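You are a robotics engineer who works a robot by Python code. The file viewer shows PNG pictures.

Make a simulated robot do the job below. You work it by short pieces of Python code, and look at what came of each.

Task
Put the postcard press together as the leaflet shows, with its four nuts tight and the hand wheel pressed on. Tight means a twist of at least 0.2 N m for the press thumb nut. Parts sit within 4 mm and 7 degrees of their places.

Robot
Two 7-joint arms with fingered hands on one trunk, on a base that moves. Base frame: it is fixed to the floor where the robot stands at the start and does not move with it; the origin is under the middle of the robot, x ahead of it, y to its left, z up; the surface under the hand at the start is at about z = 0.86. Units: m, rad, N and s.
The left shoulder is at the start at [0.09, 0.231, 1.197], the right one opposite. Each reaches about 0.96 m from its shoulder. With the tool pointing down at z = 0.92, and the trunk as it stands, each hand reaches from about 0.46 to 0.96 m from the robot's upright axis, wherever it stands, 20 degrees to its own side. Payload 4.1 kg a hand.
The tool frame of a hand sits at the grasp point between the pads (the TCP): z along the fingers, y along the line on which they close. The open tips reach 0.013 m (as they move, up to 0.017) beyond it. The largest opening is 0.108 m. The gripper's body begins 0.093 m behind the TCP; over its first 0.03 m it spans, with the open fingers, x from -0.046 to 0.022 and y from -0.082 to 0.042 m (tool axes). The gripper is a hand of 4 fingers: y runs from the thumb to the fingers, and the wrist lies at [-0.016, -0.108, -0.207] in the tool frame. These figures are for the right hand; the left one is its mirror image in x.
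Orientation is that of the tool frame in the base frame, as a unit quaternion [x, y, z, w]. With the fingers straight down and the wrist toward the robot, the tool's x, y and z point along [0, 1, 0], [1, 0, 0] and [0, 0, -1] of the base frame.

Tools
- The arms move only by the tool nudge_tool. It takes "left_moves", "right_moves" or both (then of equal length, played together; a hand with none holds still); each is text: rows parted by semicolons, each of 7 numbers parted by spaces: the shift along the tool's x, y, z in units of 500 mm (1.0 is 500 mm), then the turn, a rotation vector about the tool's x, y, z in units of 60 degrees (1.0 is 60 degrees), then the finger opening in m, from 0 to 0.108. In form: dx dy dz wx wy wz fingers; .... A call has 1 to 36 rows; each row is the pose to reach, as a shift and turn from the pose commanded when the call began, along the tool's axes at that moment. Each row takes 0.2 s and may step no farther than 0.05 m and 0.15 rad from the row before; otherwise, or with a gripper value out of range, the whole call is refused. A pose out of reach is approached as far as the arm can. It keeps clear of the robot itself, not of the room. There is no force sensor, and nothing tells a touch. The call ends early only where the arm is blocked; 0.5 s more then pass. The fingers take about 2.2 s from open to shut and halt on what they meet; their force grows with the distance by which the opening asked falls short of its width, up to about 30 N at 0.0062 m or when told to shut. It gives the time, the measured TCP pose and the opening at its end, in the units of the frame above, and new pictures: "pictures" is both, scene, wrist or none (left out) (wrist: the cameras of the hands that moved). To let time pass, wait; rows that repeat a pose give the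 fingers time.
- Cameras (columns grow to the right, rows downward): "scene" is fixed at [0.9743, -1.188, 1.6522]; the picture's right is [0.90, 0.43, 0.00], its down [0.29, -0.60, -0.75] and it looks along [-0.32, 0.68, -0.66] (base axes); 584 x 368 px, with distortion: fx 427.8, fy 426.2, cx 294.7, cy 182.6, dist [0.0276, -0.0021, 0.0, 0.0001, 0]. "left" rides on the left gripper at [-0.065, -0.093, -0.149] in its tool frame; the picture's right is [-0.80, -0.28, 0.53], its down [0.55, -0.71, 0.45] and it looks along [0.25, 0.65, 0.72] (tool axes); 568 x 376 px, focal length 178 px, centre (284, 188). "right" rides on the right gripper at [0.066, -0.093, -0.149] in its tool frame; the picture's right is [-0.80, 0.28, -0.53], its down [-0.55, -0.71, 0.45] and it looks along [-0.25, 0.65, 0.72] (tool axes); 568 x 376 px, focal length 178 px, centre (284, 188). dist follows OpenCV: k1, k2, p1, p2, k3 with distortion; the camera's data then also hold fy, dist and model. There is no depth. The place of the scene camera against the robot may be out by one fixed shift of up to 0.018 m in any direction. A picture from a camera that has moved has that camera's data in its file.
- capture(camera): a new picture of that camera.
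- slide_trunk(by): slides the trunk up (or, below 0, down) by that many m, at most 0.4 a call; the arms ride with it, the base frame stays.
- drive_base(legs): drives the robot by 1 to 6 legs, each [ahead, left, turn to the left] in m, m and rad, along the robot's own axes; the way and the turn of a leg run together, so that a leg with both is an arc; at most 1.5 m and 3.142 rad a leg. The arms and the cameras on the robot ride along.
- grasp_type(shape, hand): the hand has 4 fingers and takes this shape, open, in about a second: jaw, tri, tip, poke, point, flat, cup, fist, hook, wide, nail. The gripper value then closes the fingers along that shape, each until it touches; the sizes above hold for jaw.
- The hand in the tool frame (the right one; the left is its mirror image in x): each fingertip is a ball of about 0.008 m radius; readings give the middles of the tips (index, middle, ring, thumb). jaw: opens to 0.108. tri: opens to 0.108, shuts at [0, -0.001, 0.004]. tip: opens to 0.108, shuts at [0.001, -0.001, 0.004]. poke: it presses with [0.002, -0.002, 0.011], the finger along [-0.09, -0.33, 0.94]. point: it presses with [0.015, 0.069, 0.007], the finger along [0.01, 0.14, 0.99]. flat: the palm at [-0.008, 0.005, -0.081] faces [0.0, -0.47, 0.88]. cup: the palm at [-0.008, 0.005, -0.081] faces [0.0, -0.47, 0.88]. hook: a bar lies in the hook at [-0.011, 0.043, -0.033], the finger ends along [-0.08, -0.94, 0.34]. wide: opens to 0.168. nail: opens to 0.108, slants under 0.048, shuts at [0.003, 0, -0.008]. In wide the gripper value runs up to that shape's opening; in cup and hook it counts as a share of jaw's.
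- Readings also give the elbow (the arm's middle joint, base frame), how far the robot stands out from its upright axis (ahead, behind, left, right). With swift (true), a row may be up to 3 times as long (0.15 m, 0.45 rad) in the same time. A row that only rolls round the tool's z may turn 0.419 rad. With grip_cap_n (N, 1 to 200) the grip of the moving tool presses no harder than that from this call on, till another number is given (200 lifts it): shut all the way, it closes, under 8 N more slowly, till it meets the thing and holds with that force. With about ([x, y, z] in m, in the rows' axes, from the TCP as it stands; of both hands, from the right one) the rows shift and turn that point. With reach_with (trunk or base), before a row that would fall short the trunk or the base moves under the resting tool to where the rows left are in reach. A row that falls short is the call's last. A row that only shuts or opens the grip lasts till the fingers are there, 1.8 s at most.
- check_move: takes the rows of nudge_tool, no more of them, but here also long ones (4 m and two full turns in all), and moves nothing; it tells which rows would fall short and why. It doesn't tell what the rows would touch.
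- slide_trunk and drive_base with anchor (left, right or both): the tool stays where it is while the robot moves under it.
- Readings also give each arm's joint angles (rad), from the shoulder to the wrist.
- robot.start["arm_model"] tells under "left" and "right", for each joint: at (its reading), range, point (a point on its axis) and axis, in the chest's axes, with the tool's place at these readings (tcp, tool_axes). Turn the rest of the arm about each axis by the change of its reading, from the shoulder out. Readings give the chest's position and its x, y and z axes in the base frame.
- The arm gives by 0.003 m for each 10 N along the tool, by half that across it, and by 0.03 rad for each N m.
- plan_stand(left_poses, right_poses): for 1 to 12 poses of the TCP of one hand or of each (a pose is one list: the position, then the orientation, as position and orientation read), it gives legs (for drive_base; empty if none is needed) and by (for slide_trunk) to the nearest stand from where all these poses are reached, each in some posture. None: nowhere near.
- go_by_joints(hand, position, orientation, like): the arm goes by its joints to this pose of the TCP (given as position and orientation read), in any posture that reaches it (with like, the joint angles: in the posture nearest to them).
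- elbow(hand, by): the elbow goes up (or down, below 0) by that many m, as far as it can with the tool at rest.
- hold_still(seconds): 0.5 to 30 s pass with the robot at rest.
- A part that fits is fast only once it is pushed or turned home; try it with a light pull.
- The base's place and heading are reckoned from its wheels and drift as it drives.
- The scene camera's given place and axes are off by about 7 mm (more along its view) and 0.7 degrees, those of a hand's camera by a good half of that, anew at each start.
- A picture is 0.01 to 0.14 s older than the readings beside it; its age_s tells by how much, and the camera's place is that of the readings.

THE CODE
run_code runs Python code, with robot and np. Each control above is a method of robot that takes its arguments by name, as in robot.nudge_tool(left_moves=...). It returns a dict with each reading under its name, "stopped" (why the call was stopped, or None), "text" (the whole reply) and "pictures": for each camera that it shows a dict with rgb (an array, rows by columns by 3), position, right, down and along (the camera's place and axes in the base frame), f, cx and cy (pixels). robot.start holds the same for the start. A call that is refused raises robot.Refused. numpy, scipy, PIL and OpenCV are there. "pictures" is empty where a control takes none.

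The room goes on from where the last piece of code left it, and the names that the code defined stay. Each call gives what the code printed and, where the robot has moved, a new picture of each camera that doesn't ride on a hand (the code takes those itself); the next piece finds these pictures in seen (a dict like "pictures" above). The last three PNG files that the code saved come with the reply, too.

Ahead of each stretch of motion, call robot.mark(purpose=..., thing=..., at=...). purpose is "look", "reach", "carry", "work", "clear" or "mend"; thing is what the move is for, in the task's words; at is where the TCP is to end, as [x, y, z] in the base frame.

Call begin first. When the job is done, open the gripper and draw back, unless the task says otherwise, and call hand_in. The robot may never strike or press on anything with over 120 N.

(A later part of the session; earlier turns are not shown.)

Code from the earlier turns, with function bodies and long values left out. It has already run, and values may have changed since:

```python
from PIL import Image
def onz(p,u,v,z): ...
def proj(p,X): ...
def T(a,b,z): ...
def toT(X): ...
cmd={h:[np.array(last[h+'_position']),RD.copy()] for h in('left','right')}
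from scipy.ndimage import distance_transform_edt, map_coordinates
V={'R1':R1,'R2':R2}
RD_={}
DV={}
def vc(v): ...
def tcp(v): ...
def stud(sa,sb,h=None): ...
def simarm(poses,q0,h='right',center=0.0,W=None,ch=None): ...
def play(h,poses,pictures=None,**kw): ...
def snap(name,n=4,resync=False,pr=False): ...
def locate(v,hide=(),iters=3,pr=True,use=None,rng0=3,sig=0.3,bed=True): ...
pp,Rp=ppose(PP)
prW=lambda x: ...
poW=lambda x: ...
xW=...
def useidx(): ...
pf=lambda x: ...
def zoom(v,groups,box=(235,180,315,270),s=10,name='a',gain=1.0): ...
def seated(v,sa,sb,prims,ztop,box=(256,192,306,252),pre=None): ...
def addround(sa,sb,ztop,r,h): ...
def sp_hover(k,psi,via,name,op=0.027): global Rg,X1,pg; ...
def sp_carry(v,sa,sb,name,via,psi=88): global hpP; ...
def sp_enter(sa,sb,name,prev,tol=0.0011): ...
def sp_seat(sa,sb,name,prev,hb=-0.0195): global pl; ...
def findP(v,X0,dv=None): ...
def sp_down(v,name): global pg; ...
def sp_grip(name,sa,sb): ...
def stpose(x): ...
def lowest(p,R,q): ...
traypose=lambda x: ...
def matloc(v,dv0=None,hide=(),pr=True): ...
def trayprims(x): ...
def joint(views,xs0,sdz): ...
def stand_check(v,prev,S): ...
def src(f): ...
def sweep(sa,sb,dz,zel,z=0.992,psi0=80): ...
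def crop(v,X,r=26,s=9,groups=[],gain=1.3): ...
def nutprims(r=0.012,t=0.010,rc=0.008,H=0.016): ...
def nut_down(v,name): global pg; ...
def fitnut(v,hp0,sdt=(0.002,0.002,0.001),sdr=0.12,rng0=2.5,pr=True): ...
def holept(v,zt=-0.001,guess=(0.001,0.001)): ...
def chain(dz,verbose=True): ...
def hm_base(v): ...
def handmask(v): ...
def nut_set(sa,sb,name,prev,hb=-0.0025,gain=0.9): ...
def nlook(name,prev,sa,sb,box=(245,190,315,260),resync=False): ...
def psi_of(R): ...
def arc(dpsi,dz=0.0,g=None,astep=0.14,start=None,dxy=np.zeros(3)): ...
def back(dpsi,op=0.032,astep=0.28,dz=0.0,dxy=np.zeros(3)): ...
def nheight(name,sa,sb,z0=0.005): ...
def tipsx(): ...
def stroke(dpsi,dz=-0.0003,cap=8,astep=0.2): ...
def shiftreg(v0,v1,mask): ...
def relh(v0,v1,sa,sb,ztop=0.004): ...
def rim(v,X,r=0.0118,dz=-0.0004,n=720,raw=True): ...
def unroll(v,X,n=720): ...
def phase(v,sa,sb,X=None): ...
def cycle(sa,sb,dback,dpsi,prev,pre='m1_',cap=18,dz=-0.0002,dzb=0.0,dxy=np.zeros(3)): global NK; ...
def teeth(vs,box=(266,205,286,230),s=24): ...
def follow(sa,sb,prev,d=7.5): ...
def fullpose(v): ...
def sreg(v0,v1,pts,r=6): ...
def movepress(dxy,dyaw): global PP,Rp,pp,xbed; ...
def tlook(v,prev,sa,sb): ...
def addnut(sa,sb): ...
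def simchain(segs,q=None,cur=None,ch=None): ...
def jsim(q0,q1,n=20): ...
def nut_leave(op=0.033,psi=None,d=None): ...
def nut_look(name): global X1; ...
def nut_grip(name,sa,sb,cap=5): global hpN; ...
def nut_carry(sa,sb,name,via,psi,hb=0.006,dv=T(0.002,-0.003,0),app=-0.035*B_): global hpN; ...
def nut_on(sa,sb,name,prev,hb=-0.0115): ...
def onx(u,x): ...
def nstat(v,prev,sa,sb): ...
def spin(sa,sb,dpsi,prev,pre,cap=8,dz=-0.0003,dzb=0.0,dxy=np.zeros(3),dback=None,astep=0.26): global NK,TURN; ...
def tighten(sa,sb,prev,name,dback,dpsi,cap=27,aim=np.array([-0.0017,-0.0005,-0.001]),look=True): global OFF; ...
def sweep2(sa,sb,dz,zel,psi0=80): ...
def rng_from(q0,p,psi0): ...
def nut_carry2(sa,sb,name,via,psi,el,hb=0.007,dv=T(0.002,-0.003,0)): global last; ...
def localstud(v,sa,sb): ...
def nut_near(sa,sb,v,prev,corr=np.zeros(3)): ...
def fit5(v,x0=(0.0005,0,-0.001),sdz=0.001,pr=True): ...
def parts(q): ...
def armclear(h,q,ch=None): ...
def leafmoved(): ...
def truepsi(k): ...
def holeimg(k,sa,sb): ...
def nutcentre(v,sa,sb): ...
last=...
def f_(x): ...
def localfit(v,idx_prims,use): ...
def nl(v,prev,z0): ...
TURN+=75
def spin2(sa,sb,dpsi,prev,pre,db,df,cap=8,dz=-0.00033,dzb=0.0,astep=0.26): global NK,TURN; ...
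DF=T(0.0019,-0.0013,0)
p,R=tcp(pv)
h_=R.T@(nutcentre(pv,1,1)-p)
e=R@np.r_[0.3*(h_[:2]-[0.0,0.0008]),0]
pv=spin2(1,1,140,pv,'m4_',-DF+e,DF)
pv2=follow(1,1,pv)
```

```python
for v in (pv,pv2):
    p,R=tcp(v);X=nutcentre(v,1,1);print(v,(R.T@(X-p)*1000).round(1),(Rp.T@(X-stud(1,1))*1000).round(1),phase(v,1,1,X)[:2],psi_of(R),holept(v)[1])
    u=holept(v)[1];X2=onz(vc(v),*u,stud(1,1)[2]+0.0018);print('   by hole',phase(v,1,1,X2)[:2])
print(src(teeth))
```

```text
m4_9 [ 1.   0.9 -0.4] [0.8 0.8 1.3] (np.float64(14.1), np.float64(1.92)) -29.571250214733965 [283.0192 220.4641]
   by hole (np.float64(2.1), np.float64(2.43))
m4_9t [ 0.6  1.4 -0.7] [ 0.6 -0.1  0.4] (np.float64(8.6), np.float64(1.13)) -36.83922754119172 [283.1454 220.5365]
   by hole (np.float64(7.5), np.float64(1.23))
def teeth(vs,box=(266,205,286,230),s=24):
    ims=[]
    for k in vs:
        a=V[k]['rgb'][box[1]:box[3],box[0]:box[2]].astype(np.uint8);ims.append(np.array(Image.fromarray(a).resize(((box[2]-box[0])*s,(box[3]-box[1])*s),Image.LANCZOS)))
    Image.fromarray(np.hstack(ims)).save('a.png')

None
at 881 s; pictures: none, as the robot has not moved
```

```python
def spin3(dback,dpsi,prev,name,db,df,cap=8,dz=-0.0001):
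    global TURN
    P=back(dback,op=0.031,dxy=db,astep=0.3);p1,R1=P[-1][:2];P+=[(p1,R1,0.0),(p1,R1,0.0)]+arc(-dpsi,dz=dz,g=0.0,astep=0.24,start=(p1,R1),dxy=df)
    Q=simarm(P,last['right_joint angles']);cl=min(armclear('right',q) for q in Q);assert cl>0.03,cl
    play('right',P,grip_cap_n=cap);TURN+=dpsi;return nstat(name,prev,1,1)
TURN+=7.5
pv=spin3(112,97.5,pv2,'m4_10',-0.6*DF,0.5*DF)
def follow2(prev,d=7.5):
    v=prev+'t';play('right',arc(-d,astep=0.14));snap(v,8);DV[v]=DV[prev].copy();locate(v,use=useidx(),pr=False)
    for w in (prev,v):
        p,R=tcp(w);X=nutcentre(w,1,1);u=holept(w)[1];X2=onz(vc(w),*u,stud(1,1)[2]+0.0018)
        print(w,(R.T@(X-p)*1000).round(1),'phase',phase(w,1,1,X)[:2],'by hole',phase(w,1,1,X2)[:2],round(psi_of(R),1),u.round(2),fullpose(w)[1])
    print(tipsx());Image.fromarray(np.hstack([zoom(w,[],gain=1.3,s=20,name=None,box=(264,205,300,238)) for w in (prev,v)])).save('a.png');return v
pv2=follow2(pv)
```

```text
right t 887.0 T [0.8171 0.2947 0.9836] w 0.0171 elbow [ 0.62 -0.01  1.26] q [ 1.26  0.65 -1.45  1.29  0.88 -1.55  2.09]  
   m4_10 turned 1555.0 tips [[9.1, 13.8, 3.7], [-10.1, 14.3, 3.6], [-0.8, -20.0, 2.6]] in tool [-1.3  0.3 -0.8] height 2.11 phase (np.float64(8.6), np.float64(2.05)) psi -23.0 lag -0.21 DV [ 0.7 -0.5  0.5] leaf 0.051
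right t 888.1 T [0.8168 0.2943 0.9837] w 0.0172 elbow [0.62 0.01 1.26] q [ 1.26  0.6  -1.43  1.22  0.92 -1.61  2.15]  
m4_10 [-1.3  0.3 -0.8] phase (np.float64(8.6), np.float64(2.05)) by hole (np.float64(13.4), np.float64(2.94)) -23.0 [284.38 220.55] 0.03
m4_10t [0.  1.1 0.2] phase (np.float64(6.6), np.float64(2.43)) by hole (np.float64(10.3), np.float64(1.99)) -30.2 [283.37 220.89] -0.06
tips [[8.9, 14.0, 5.3], [-9.0, 13.0, 3.6], [-0.8, -20.0, 2.6]]
at 888 s; pictures: scene, a.png
```

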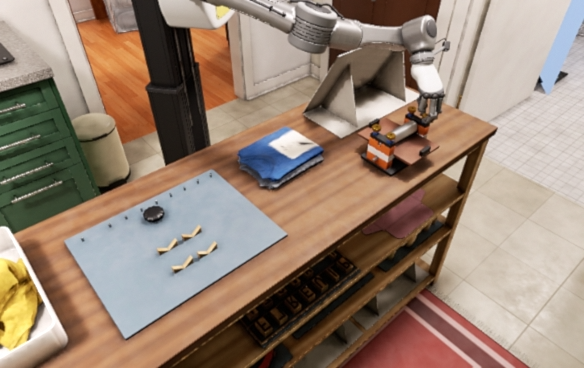

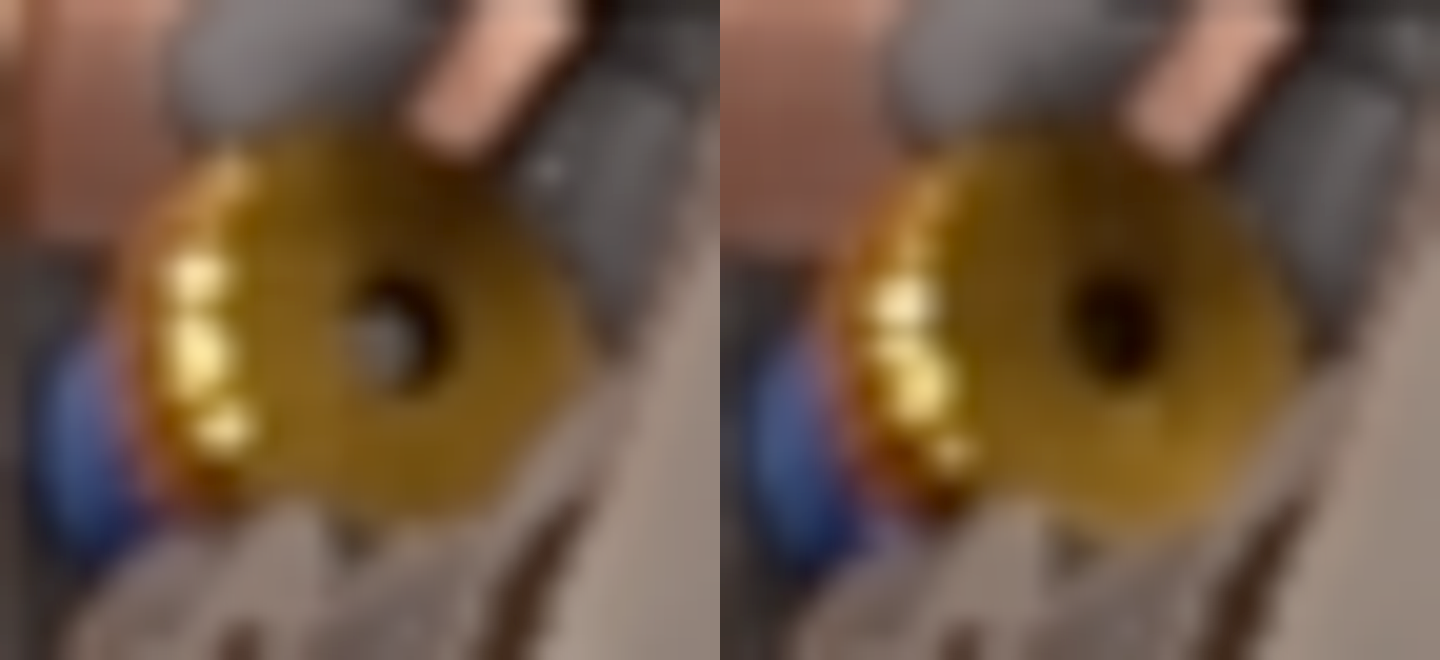

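```python
tighten(1,1,pv2,'m4T1',52.5,45,aim=np.array([-0.0012,0,-0.0012]))
Image.fromarray(np.hstack([zoom(w,[],gain=1.3,s=14,name=None,box=(255,195,305,245)) for w in ('m4T1o','m4T1')])).save('a.png')
```

```text
rows 6 err 0.0 end q [ 1.22  0.85 -1.52  1.48  0.77 -1.02  1.51] min margin [1.7  0.99 1.05 1.03 1.95 0.42 0.88] j6 -1.59 -1.02 j2max 0.85 elbow end [ 0.64 -0.08  1.28] min elbow z 1.257 leaf 0.046
right t 890.6 T [0.8171 0.2929 0.9819] w 0.0305 elbow [ 0.64 -0.08  1.28] q [ 1.23  0.86 -1.52  1.52  0.76 -1.04  1.54]  
  open: in tool [ 2.1  2.1 -2.1] phase (np.float64(2.6), np.float64(2.98))
right t 893.7 T [0.819  0.2959 0.984 ] w 0.0116 elbow [ 0.63 -0.01  1.26] q [ 1.26  0.64 -1.45  1.29  0.88 -1.54  2.08]  
m4T1 tips [[11.1, 11.2, 3.7], [-8.7, 13.7, 3.9], [-0.9, -19.2, 3.1]] nut in tool [-0.32 -0.07 -1.49] phase (np.float64(1.8), np.float64(2.37)) psi -22.42 lag 0.33 press -0.07 DV [-0.2 -1.3  0.3]
at 894 s; pictures: scene, a.png
```

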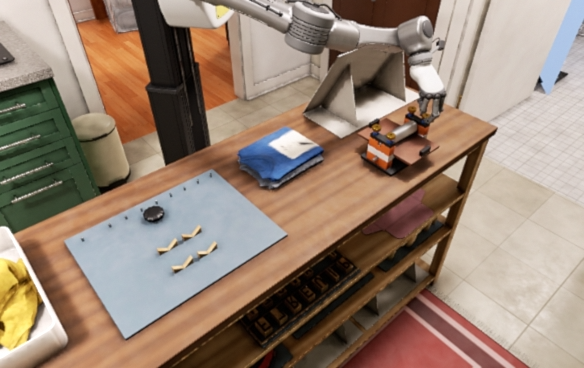

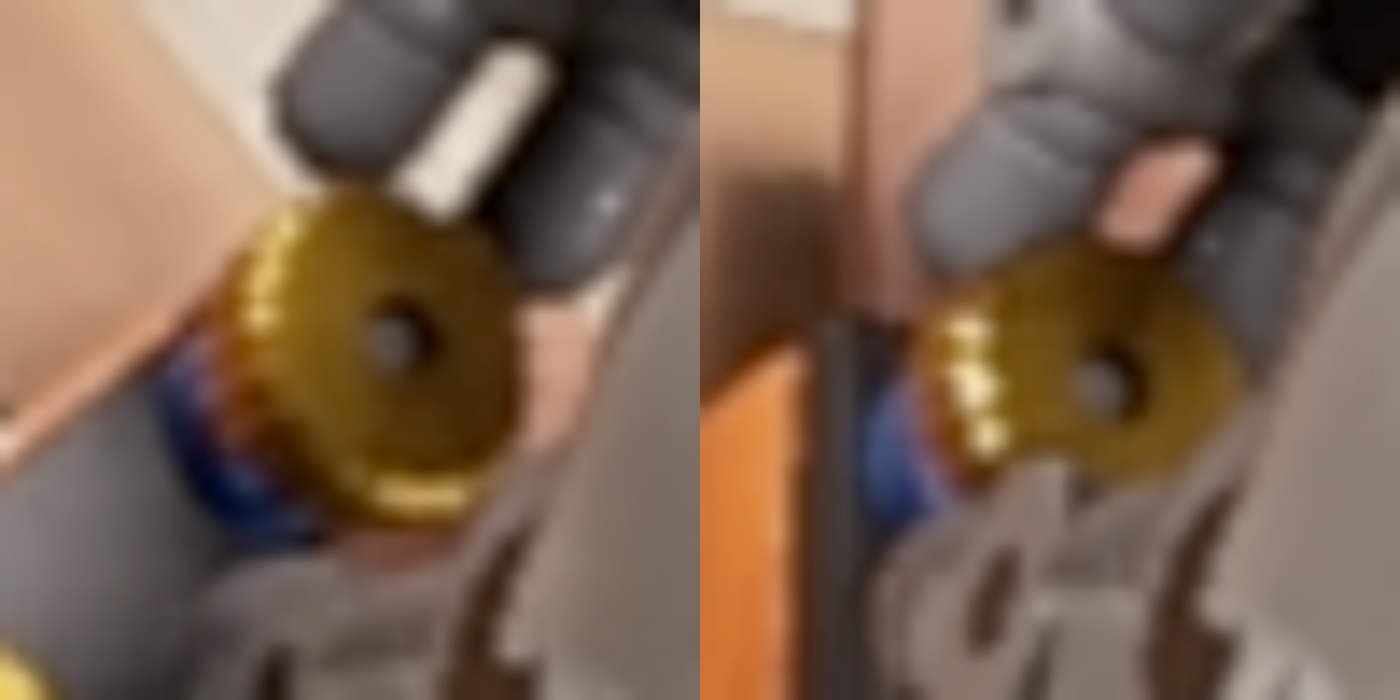

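```python
def rest(v,prev,sa,sb):
    p0,R0_=cmd['right'];play('right',[(p0,R0_,0.031)]);snap(v,10);DV[v]=DV[prev].copy();locate(v,use=useidx(),pr=False)
    p,R=tcp(v);X=nutcentre(v,sa,sb);u=holept(v)[1];print(v,'in tool',(R.T@(X-p)*1000).round(1),'phase',phase(v,sa,sb,X)[:2],'psi',round(psi_of(R),1),'press',fullpose(v)[1],'DV',(toT(DV[v])*1000).round(1));return R.T@(X-p)
def firm(name,prev,sa,sb,d=np.zeros(3),dpsi=37.5,cap=29):
    P=arc(dpsi,g=0.031,astep=0.25,dxy=d);p1,R1=P[-1][:2];P+=[(p1,R1,0.0),(p1,R1,0.0)]+arc(-dpsi,g=0.0,astep=0.18,start=(p1,R1))
    Q=simarm(P,last['right_joint angles']);cl=min(armclear('right',q) for q in Q);assert cl>0.018,cl
    play('right',P,grip_cap_n=cap);tlook(name,prev,sa,sb)
h_=rest('m4T1r','m4T1',1,1)
R=cmd['right'][1];d=R@np.clip((h_-np.array([-0.0012,0,-0.0012]))*[0.5,0.4,0.4],-0.0015,0.0015);print(toT(d)*1000)
firm('m4T2','m4T1r',1,1,d)
rest('m4T2r','m4T2',1,1)
Image.fromarray(np.hstack([zoom(w,[],gain=1.3,s=16,name=None,box=(264,205,302,240)) for w in ('m4T1r','m4T2','m4T2r')])).save('a.png')
```

```text
right t 895.9 T [0.8202 0.2976 0.9842] w 0.0329 elbow [ 0.62 -0.01  1.26] q [ 1.26  0.64 -1.45  1.27  0.88 -1.54  2.07]  
m4T1r in tool [-3.6 -0.5  0.1] phase (np.float64(4.4), np.float64(3.95)) psi -22.4 press 0.09 DV [-0.5  0.3  0.4]
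[-0.6571 -1.0131 -0.5309]
right t 899.5 T [0.8176 0.2905 0.9814] w 0.0117 elbow [ 0.63 -0.01  1.26] q [ 1.26  0.65 -1.46  1.29  0.89 -1.55  2.07]  
m4T2 tips [[12.9, 12.1, 3.3], [-8.8, 9.2, 2.6], [-0.5, -18.9, 3.1]] nut in tool [ 4.   -0.08 -1.35] phase (np.float64(1.5), np.float64(3.98)) psi -22.73 lag 0.01 press 0.1 DV [ 0.9 -0.1  0.2]
right t 901.0 T [0.8176 0.2964 0.9821] w 0.0327 elbow [ 0.62 -0.01  1.26] q [ 1.26  0.64 -1.46  1.29  0.89 -1.54  2.08]  
m4T2r in tool [-2.5  1.  -0.1] phase (np.float64(11.0), np.float64(3.16)) psi -22.7 press -0.04 DV [ 0.6 -0.4  0.2]
at 901 s; pictures: scene, a.png
```

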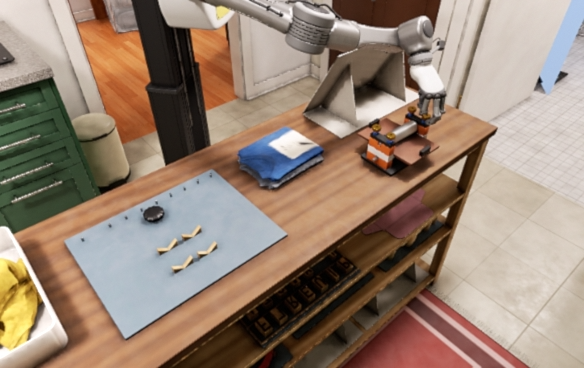

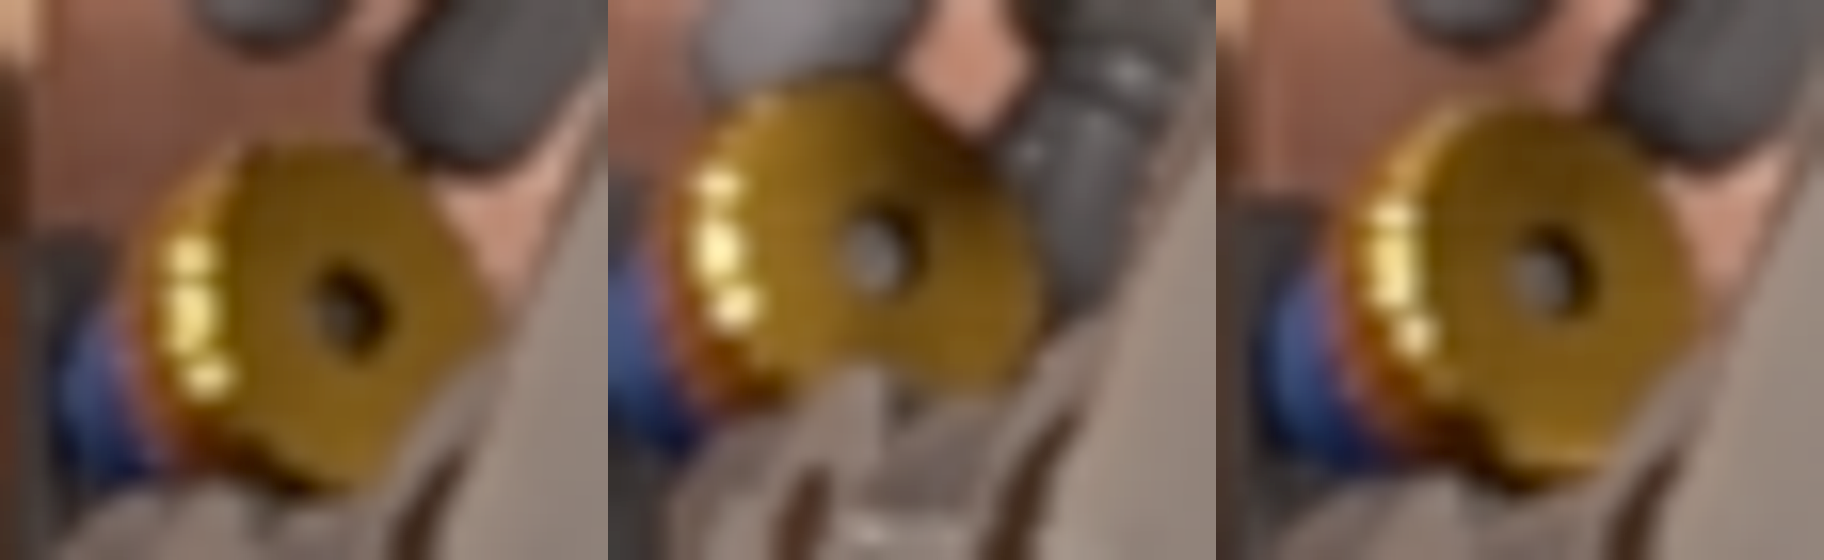

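```python
def aligned(vs,s=22,half=(15,6,12,12)):
    ims=[];ref=vs[0];u0=holept(ref,guess=(-0.002,0))[1]
    for k in vs:
        g=V[k]['rgb'].astype(np.float32)
        # hole centre by the dark ring
        c=vc(k);X=nutcentre(k,*SS);u=proj(c,X)
        best=None
        for du in np.arange(-2,2.01,0.1):
            for dv in np.arange(-2,2.01,0.1):
                th=np.arange(16)*np.pi/8;r1=map_coordinates(g[...,0],[u[1]+dv+2.0*np.sin(th),u[0]+du+1.7*np.cos(th)],order=1).mean();r2=map_coordinates(g[...,0],[u[1]+dv+3.8*np.sin(th),u[0]+du+3.4*np.cos(th)],order=1).mean()
                if best is None or r1-r2<best[0]: best=(r1-r2,du,dv)
        u=u+best[1:];print(k,u.round(2))
        yy,xx=np.mgrid[-half[2]*s:half[3]*s,-half[0]*s:half[1]*s]/s
        ims.append(np.stack([map_coordinates(g[...,j],[yy+u[1],xx+u[0]],order=3) for j in range(3)],-1).clip(0,255).astype(np.uint8))
    I=np.hstack(ims)
    for y in range(0,I.shape[0],3*s): I[y,::6]=(0,255,255)
    Image.fromarray(I).save('a.png')
SS=(1,1);aligned(['m4_10','m4T1','m4T1r','m4T2','m4T2r'],s=18)
```

```text
m4_10 [283.79 221.17]
m4T1 [284.61 221.93]
m4T1r [285.55 224.01]
m4T2 [281.31 219.8 ]
m4T2r [285.02 221.61]
at 901 s; pictures: a.png
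```

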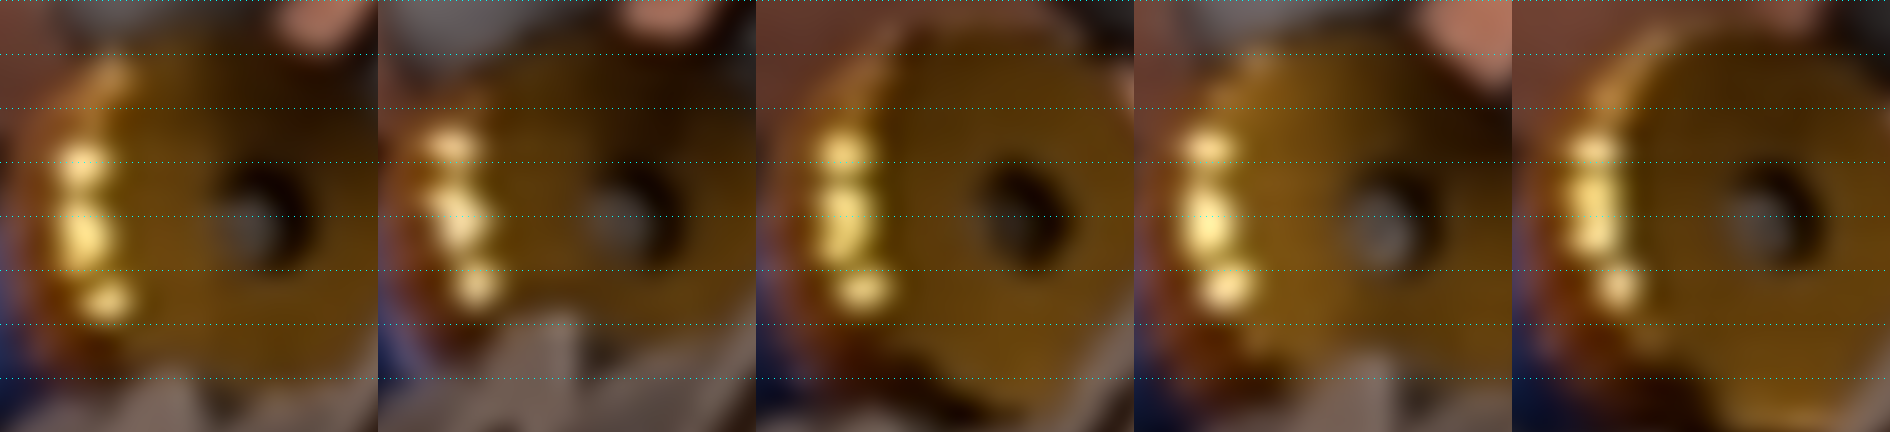

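```python
for v in ('m2_7','m2_8','m2_8t','m2T1o','m2T1','m2T2','m2P'): print(v,round(psi_of(tcp(v)[1]),1),RD_[v][0]['right_width'],(np.array(RD_[v][0]['right_fingertips'])[[0,1,3]]*1000).round(1).tolist())
SS=(1,-1);aligned(['m2_8','m2_8t','m2T1','m2T2','m2P'],s=18)
```

```text
m2_7 -8.1 0.0159 [[9.1, 16.4, 3.2], [-10.0, 9.0, 4.2], [-0.6, -19.8, 2.8]]
m2_8 -7.7 0.0171 [[9.0, 15.1, 3.7], [-10.4, 10.9, 4.7], [-0.6, -19.8, 2.8]]
m2_8t -15.4 0.0171 [[9.0, 15.1, 3.7], [-9.0, 13.5, 5.2], [-0.6, -19.8, 2.8]]
m2T1o 37.2 0.0308 [[10.7, 23.1, 4.0], [-9.7, 23.0, 4.0], [-2.1, -24.4, 3.2]]
m2T1 -7.8 0.013 [[10.5, 10.5, 3.4], [-9.1, 13.9, 3.8], [-1.3, -19.4, 3.1]]
m2T2 -7.8 0.014 [[9.8, 10.4, 4.7], [-10.5, 14.0, 4.3], [-1.2, -19.2, 1.5]]
m2P -7.7 0.0143 [[9.8, 10.4, 4.7], [-10.5, 14.0, 4.3], [-1.2, -19.2, 1.5]]
m2_8 [282.46 221.35]
m2_8t [283.77 221.79]
m2T1 [286.65 221.4 ]
m2T2 [287.14 220.99]
m2P [287.61 220.31]
at 901 s; pictures: a.png
```

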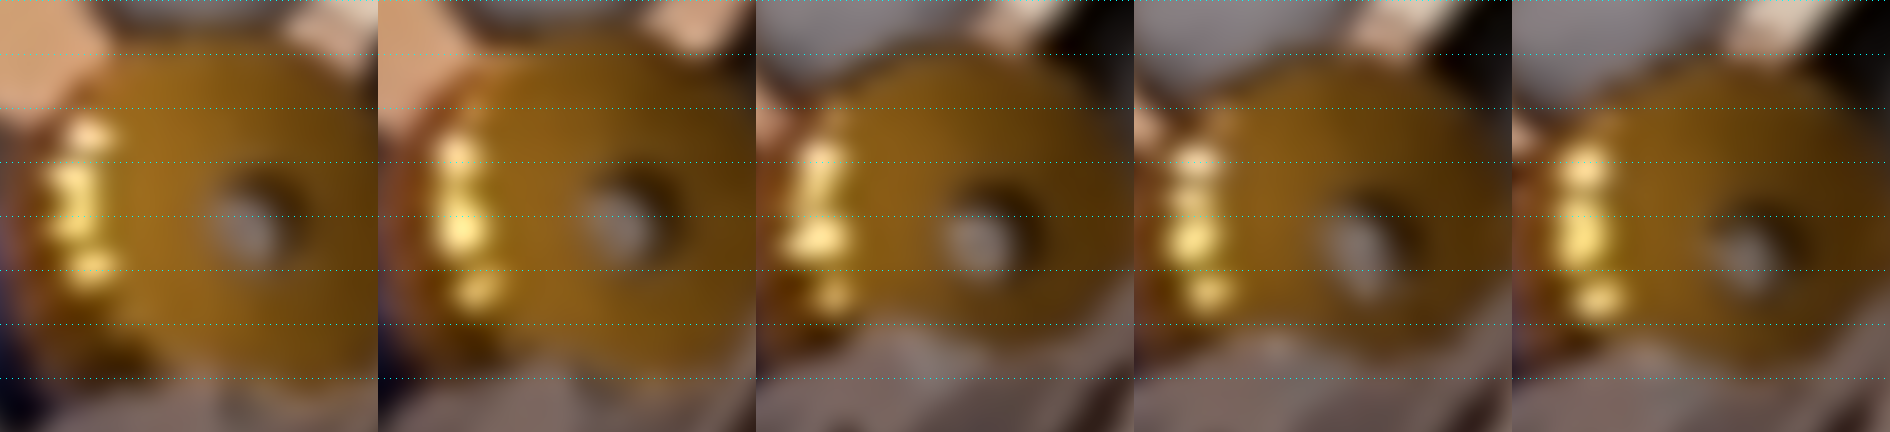

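```python
addnut(1,1)
print(list(V)[:140]);print(prW,xW);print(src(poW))
Xw=T(0.5635,-0.4599,0.877)
L=[]
for v in V:
    try:
        c=vc(v);d=Xw-c['position'];
        if d@c['along']>0.03:
            u=proj(c,Xw)
            if 20<u[0]<548 and 20<u[1]<356: L.append((round(np.linalg.norm(d),3),v,u.round(0).tolist(),round(np.degrees(np.arcsin(-d[2]/np.linalg.norm(d))))))
    except Exception as e: pass
print(sorted(L)[:40])
```

```text
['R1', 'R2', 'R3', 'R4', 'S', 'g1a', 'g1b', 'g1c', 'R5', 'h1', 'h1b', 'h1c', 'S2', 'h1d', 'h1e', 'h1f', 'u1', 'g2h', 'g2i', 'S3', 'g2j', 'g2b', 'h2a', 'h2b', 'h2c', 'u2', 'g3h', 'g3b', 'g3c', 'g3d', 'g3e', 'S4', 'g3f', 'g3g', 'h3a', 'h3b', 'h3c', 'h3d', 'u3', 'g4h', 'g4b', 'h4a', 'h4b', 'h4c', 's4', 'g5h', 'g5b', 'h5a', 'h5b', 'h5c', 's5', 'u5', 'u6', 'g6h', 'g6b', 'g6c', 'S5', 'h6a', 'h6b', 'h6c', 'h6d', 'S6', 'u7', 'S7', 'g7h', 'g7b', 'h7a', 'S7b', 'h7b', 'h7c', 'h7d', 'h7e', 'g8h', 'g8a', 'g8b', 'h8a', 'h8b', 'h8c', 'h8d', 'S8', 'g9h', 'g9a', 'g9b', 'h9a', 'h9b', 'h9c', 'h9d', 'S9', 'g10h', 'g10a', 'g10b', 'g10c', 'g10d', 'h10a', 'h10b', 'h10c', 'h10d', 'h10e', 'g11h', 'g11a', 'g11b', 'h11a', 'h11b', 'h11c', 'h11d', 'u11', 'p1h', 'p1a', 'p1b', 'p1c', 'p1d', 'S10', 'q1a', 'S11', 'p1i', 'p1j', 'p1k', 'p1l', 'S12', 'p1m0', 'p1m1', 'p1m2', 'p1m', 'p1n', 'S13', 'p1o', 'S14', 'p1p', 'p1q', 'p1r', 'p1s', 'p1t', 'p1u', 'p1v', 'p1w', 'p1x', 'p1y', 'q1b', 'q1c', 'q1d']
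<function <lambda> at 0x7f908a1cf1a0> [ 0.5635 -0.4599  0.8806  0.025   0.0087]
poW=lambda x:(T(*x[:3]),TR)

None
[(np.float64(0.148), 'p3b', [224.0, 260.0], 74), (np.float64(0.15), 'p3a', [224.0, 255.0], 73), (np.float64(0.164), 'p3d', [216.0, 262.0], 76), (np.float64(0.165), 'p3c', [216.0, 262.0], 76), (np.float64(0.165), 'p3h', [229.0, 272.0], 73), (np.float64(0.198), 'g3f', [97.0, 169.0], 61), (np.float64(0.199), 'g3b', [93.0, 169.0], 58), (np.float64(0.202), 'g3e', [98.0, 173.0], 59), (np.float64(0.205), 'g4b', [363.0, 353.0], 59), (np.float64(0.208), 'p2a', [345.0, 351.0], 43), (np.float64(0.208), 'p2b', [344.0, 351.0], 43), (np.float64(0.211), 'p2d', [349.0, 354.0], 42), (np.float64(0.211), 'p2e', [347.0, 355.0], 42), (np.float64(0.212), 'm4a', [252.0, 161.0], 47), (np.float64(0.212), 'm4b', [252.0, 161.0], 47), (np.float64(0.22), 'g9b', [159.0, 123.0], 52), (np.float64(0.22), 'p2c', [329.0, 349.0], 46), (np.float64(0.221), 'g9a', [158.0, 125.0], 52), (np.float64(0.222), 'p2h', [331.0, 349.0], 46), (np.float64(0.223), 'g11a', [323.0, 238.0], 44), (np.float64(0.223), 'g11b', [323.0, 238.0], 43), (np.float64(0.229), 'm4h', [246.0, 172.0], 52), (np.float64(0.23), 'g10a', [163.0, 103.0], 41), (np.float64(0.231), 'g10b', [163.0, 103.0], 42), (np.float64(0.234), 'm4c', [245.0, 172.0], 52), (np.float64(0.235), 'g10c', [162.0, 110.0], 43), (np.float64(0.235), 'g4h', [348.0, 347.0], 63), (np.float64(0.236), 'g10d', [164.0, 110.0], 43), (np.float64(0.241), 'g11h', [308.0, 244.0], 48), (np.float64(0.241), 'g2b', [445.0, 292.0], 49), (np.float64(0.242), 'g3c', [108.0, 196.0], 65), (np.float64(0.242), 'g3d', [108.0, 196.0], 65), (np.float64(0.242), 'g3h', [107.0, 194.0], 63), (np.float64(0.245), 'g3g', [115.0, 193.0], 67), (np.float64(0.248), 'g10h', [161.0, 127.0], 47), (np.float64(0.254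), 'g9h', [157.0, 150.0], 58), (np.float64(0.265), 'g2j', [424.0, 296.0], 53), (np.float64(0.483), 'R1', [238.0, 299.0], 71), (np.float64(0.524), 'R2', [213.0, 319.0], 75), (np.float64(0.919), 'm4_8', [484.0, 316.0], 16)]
at 901 s; pictures: none, as the robot has not moved
```

```python
def around(v,X,r=28,s=8,gain=1.8,prims=()):
    u=proj(vc(v),X);x,y=int(u[0]),int(u[1]);x=min(max(x,r),568-r);y=min(max(y,r),376-r)
    return zoom(v,list(prims),gain=gain,name=None,s=s,box=(x-r,y-r,x+r,y+r))
vs=['p3b','p3d','m4a','g11a','g10a','p2a','g3b','m4h']
ims=[around(v,Xw,r=38,s=6,gain=2.2) for v in vs]
Image.fromarray(np.vstack([np.hstack(ims[:4]),np.hstack(ims[4:])])).save('a.png')
print(prW(xW))
import os;print([f for f in os.listdir('.') if f.endswith('.png')])
```

```text
[('cyl', [0, 0, np.float64(-0.004351522115482686)], 2, np.float64(0.025005243676964772), np.float64(0.004351522115482686), (-1, 1))]
['tS.png', 'left0.png', 'r1.png', 'tR.png', 'lf2r.png', 'a.png', 'c.png', 'z3.png', 'z1.png', 'right0.png', 'scene0.png', 'lf2.png', 'lf0r.png', 'lf0.png', 'lf1r.png', 'r2.png', 'z2.png', 'b.png']
at 901 s; pictures: a.png
```

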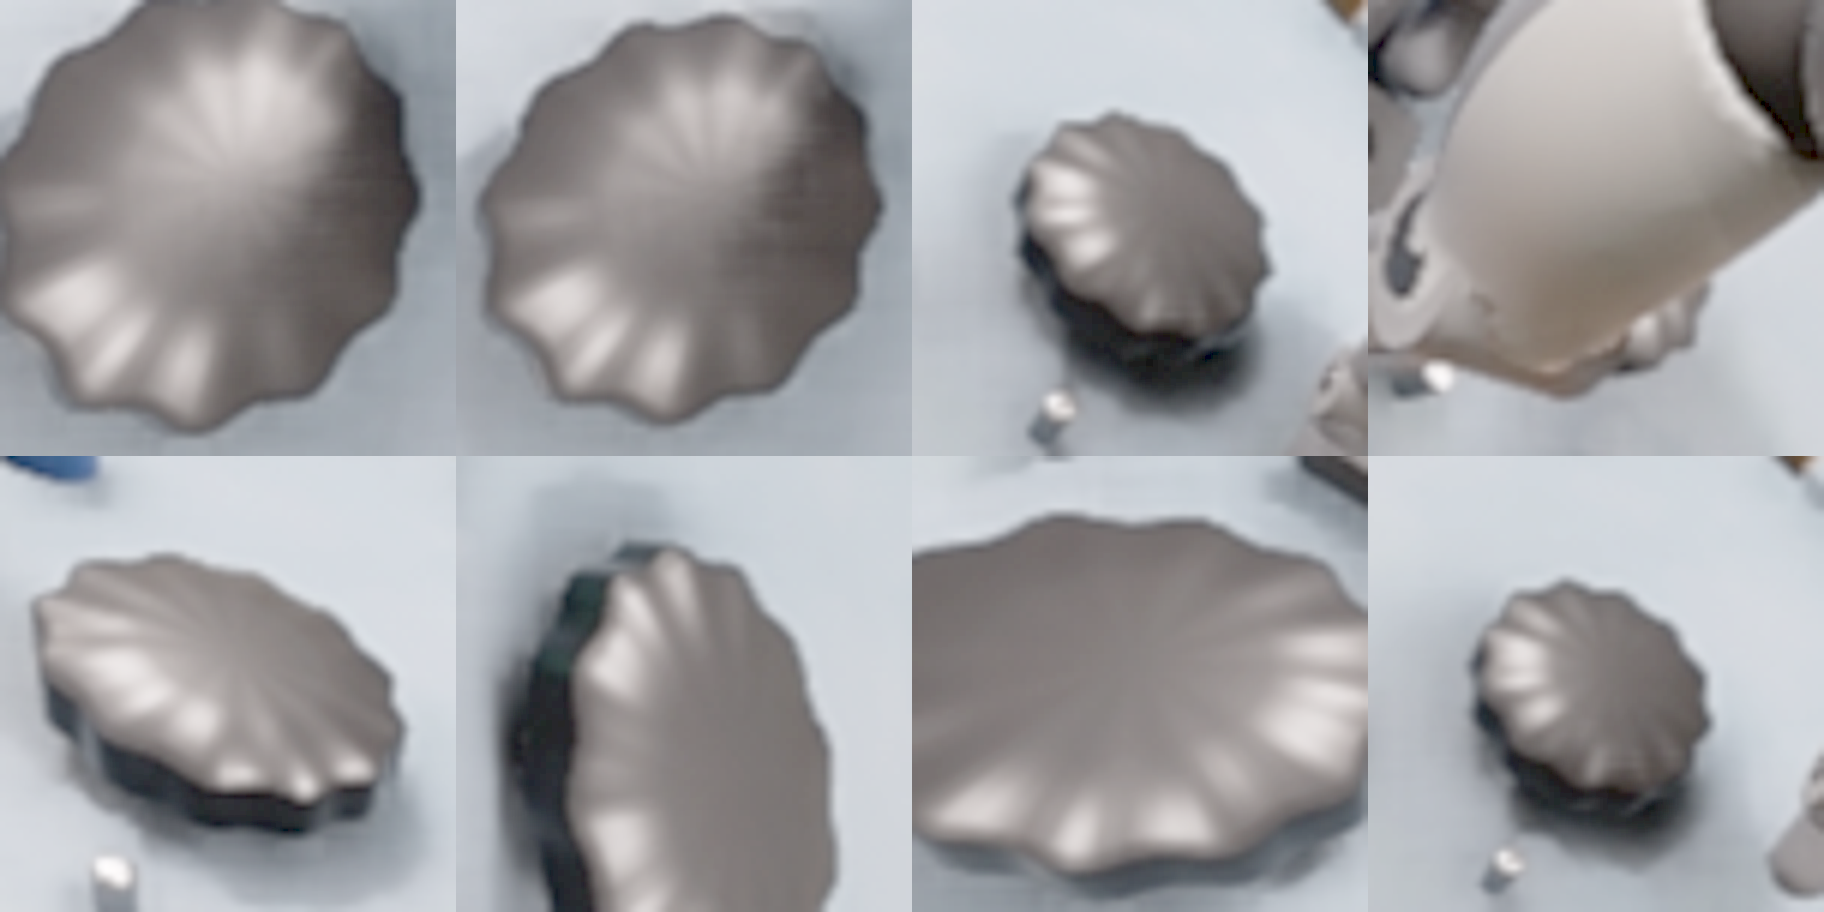

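View /tmp/lf2r.png

```text
The path /tmp/lf2r.png does not exist. Please provide a valid path.
```

```python
print(os.getcwd())
for f in ('lf0r.png','lf1r.png','lf2r.png'): print(f,Image.open(f).size)
im=Image.open('lf2r.png');im.save('a.png');im=Image.open('lf1r.png');im.save('b.png')
```

```text
/workdir/runs/start0
lf0r.png (1840, 1320)
lf1r.png (1620, 1485)
lf2r.png (1620, 1485)
at 901 s; pictures: a.png, b.png
```

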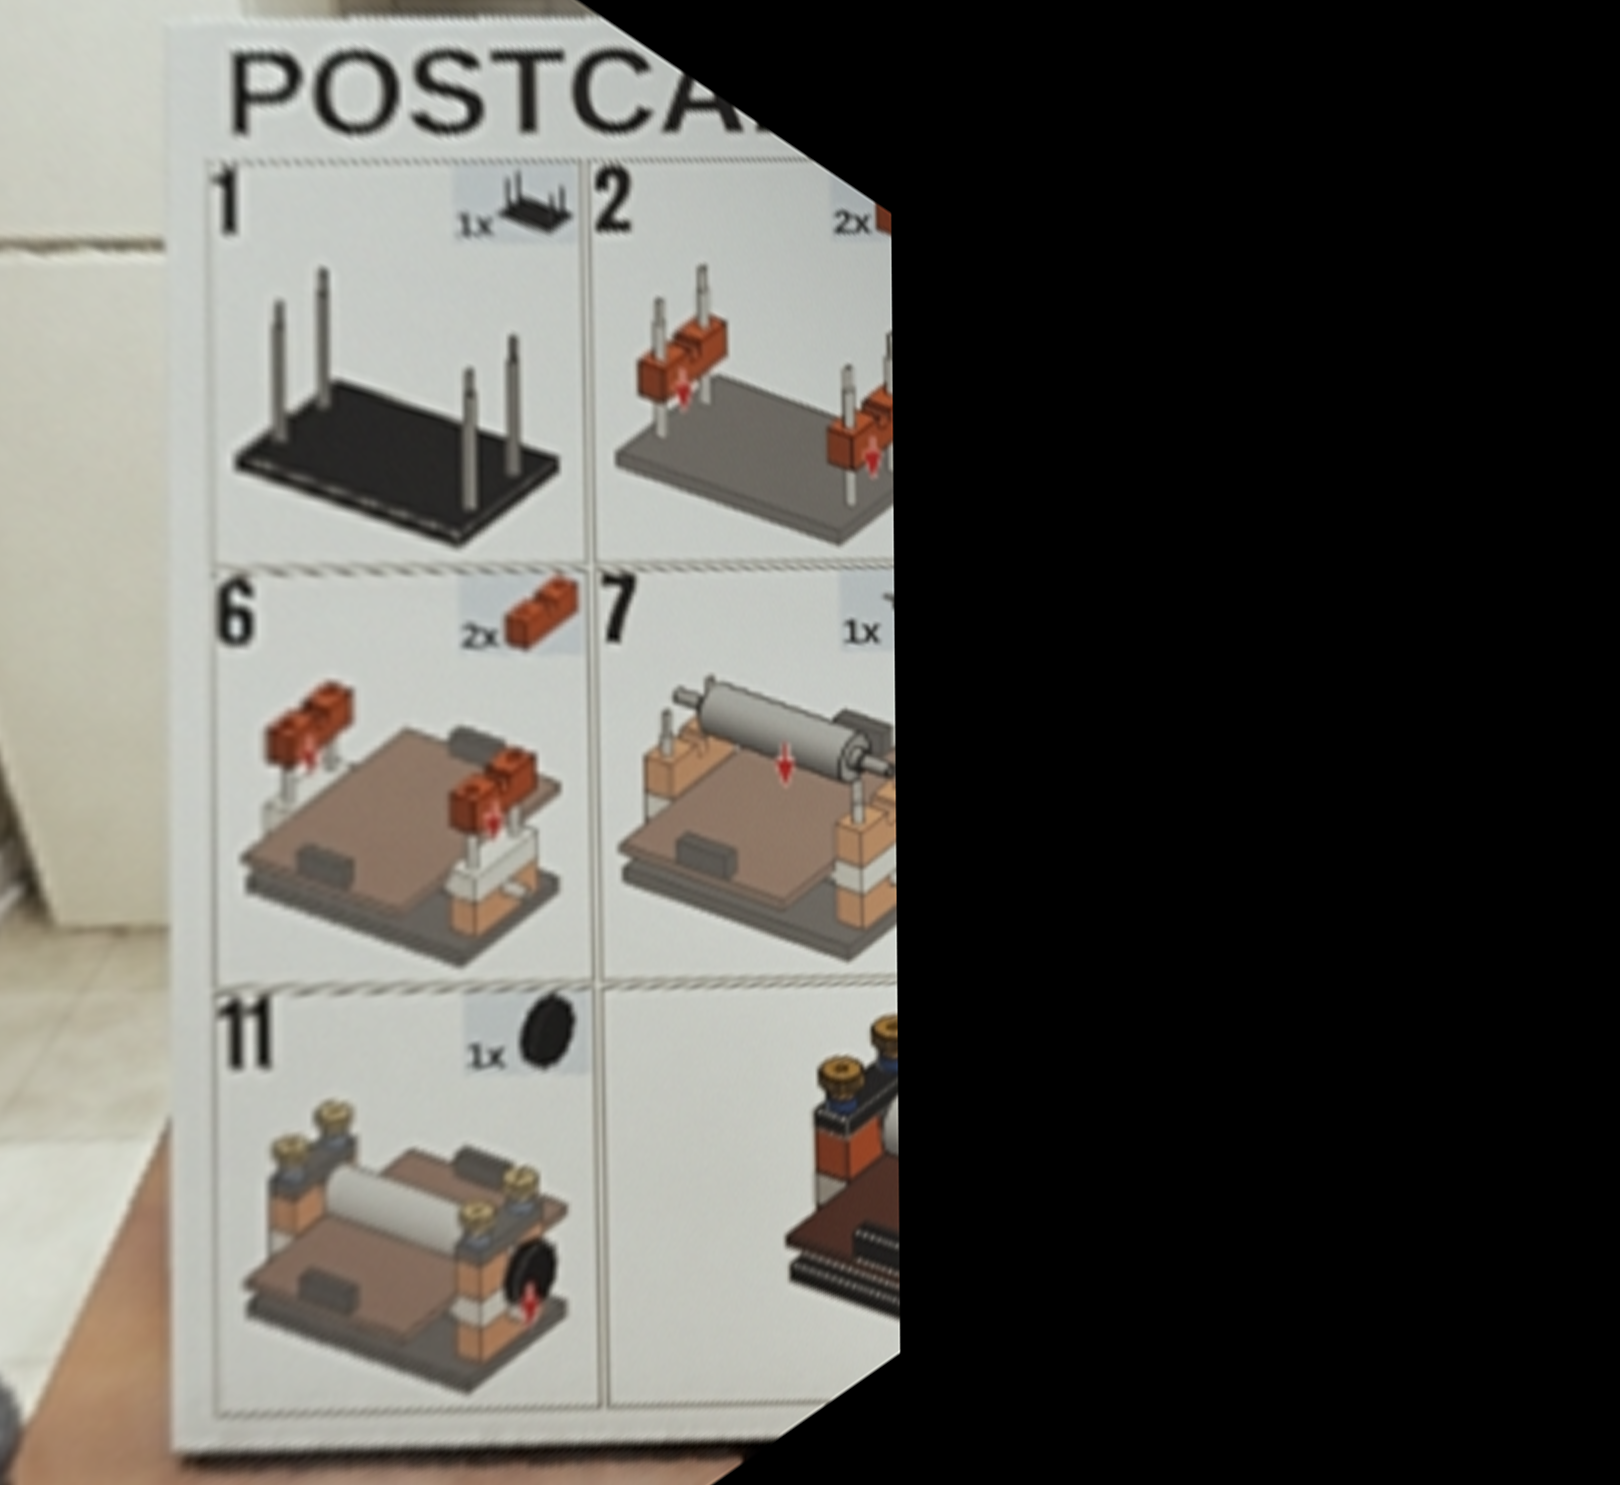

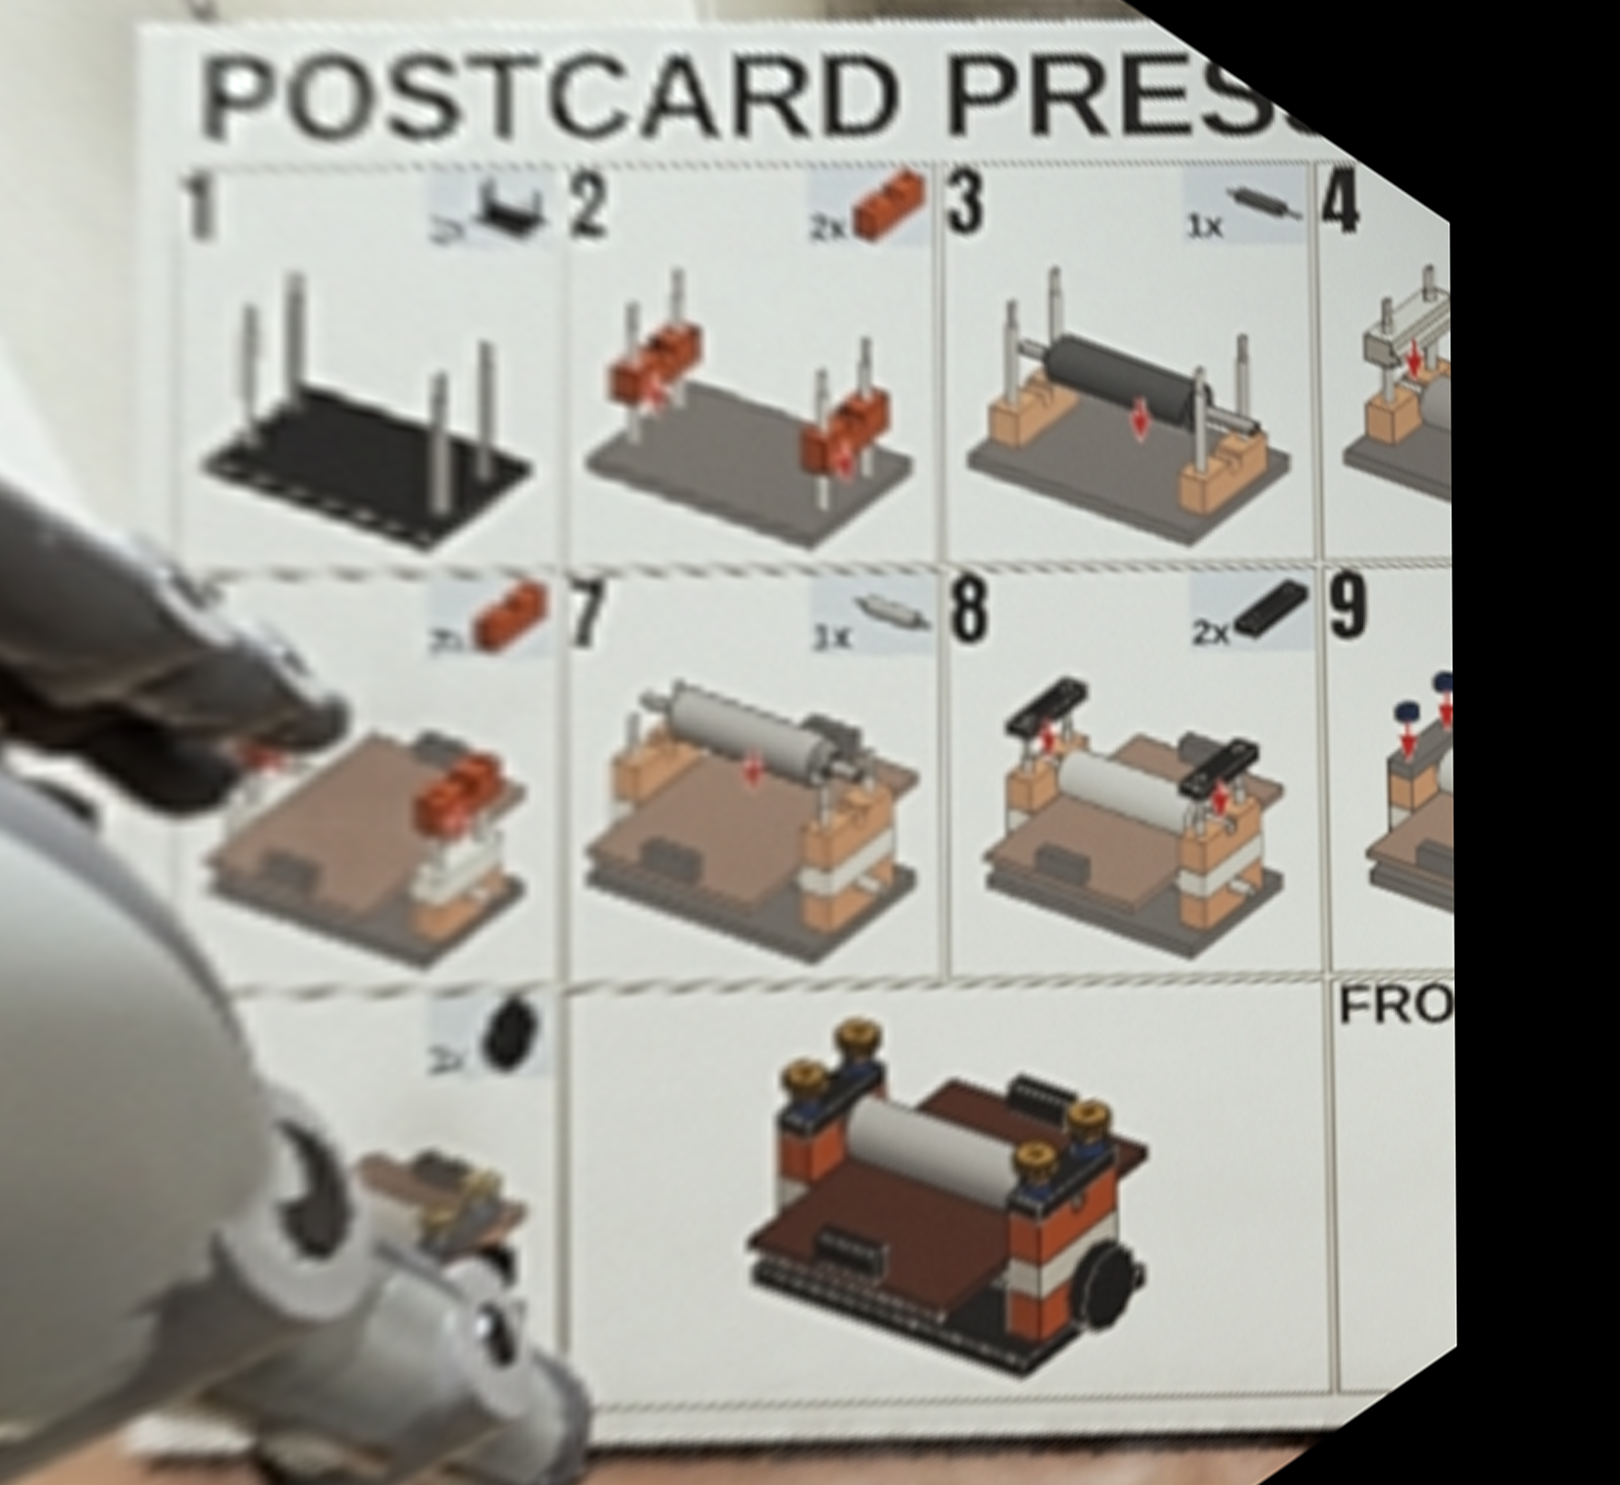

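```python
im=Image.open('lf0r.png');im.save('a.png')
im=Image.open('lf2r.png').crop((200,980,620,1420)).resize((1260,1320),Image.LANCZOS);im.save('b.png')
```

```text
at 901 s; pictures: a.png, b.png
```

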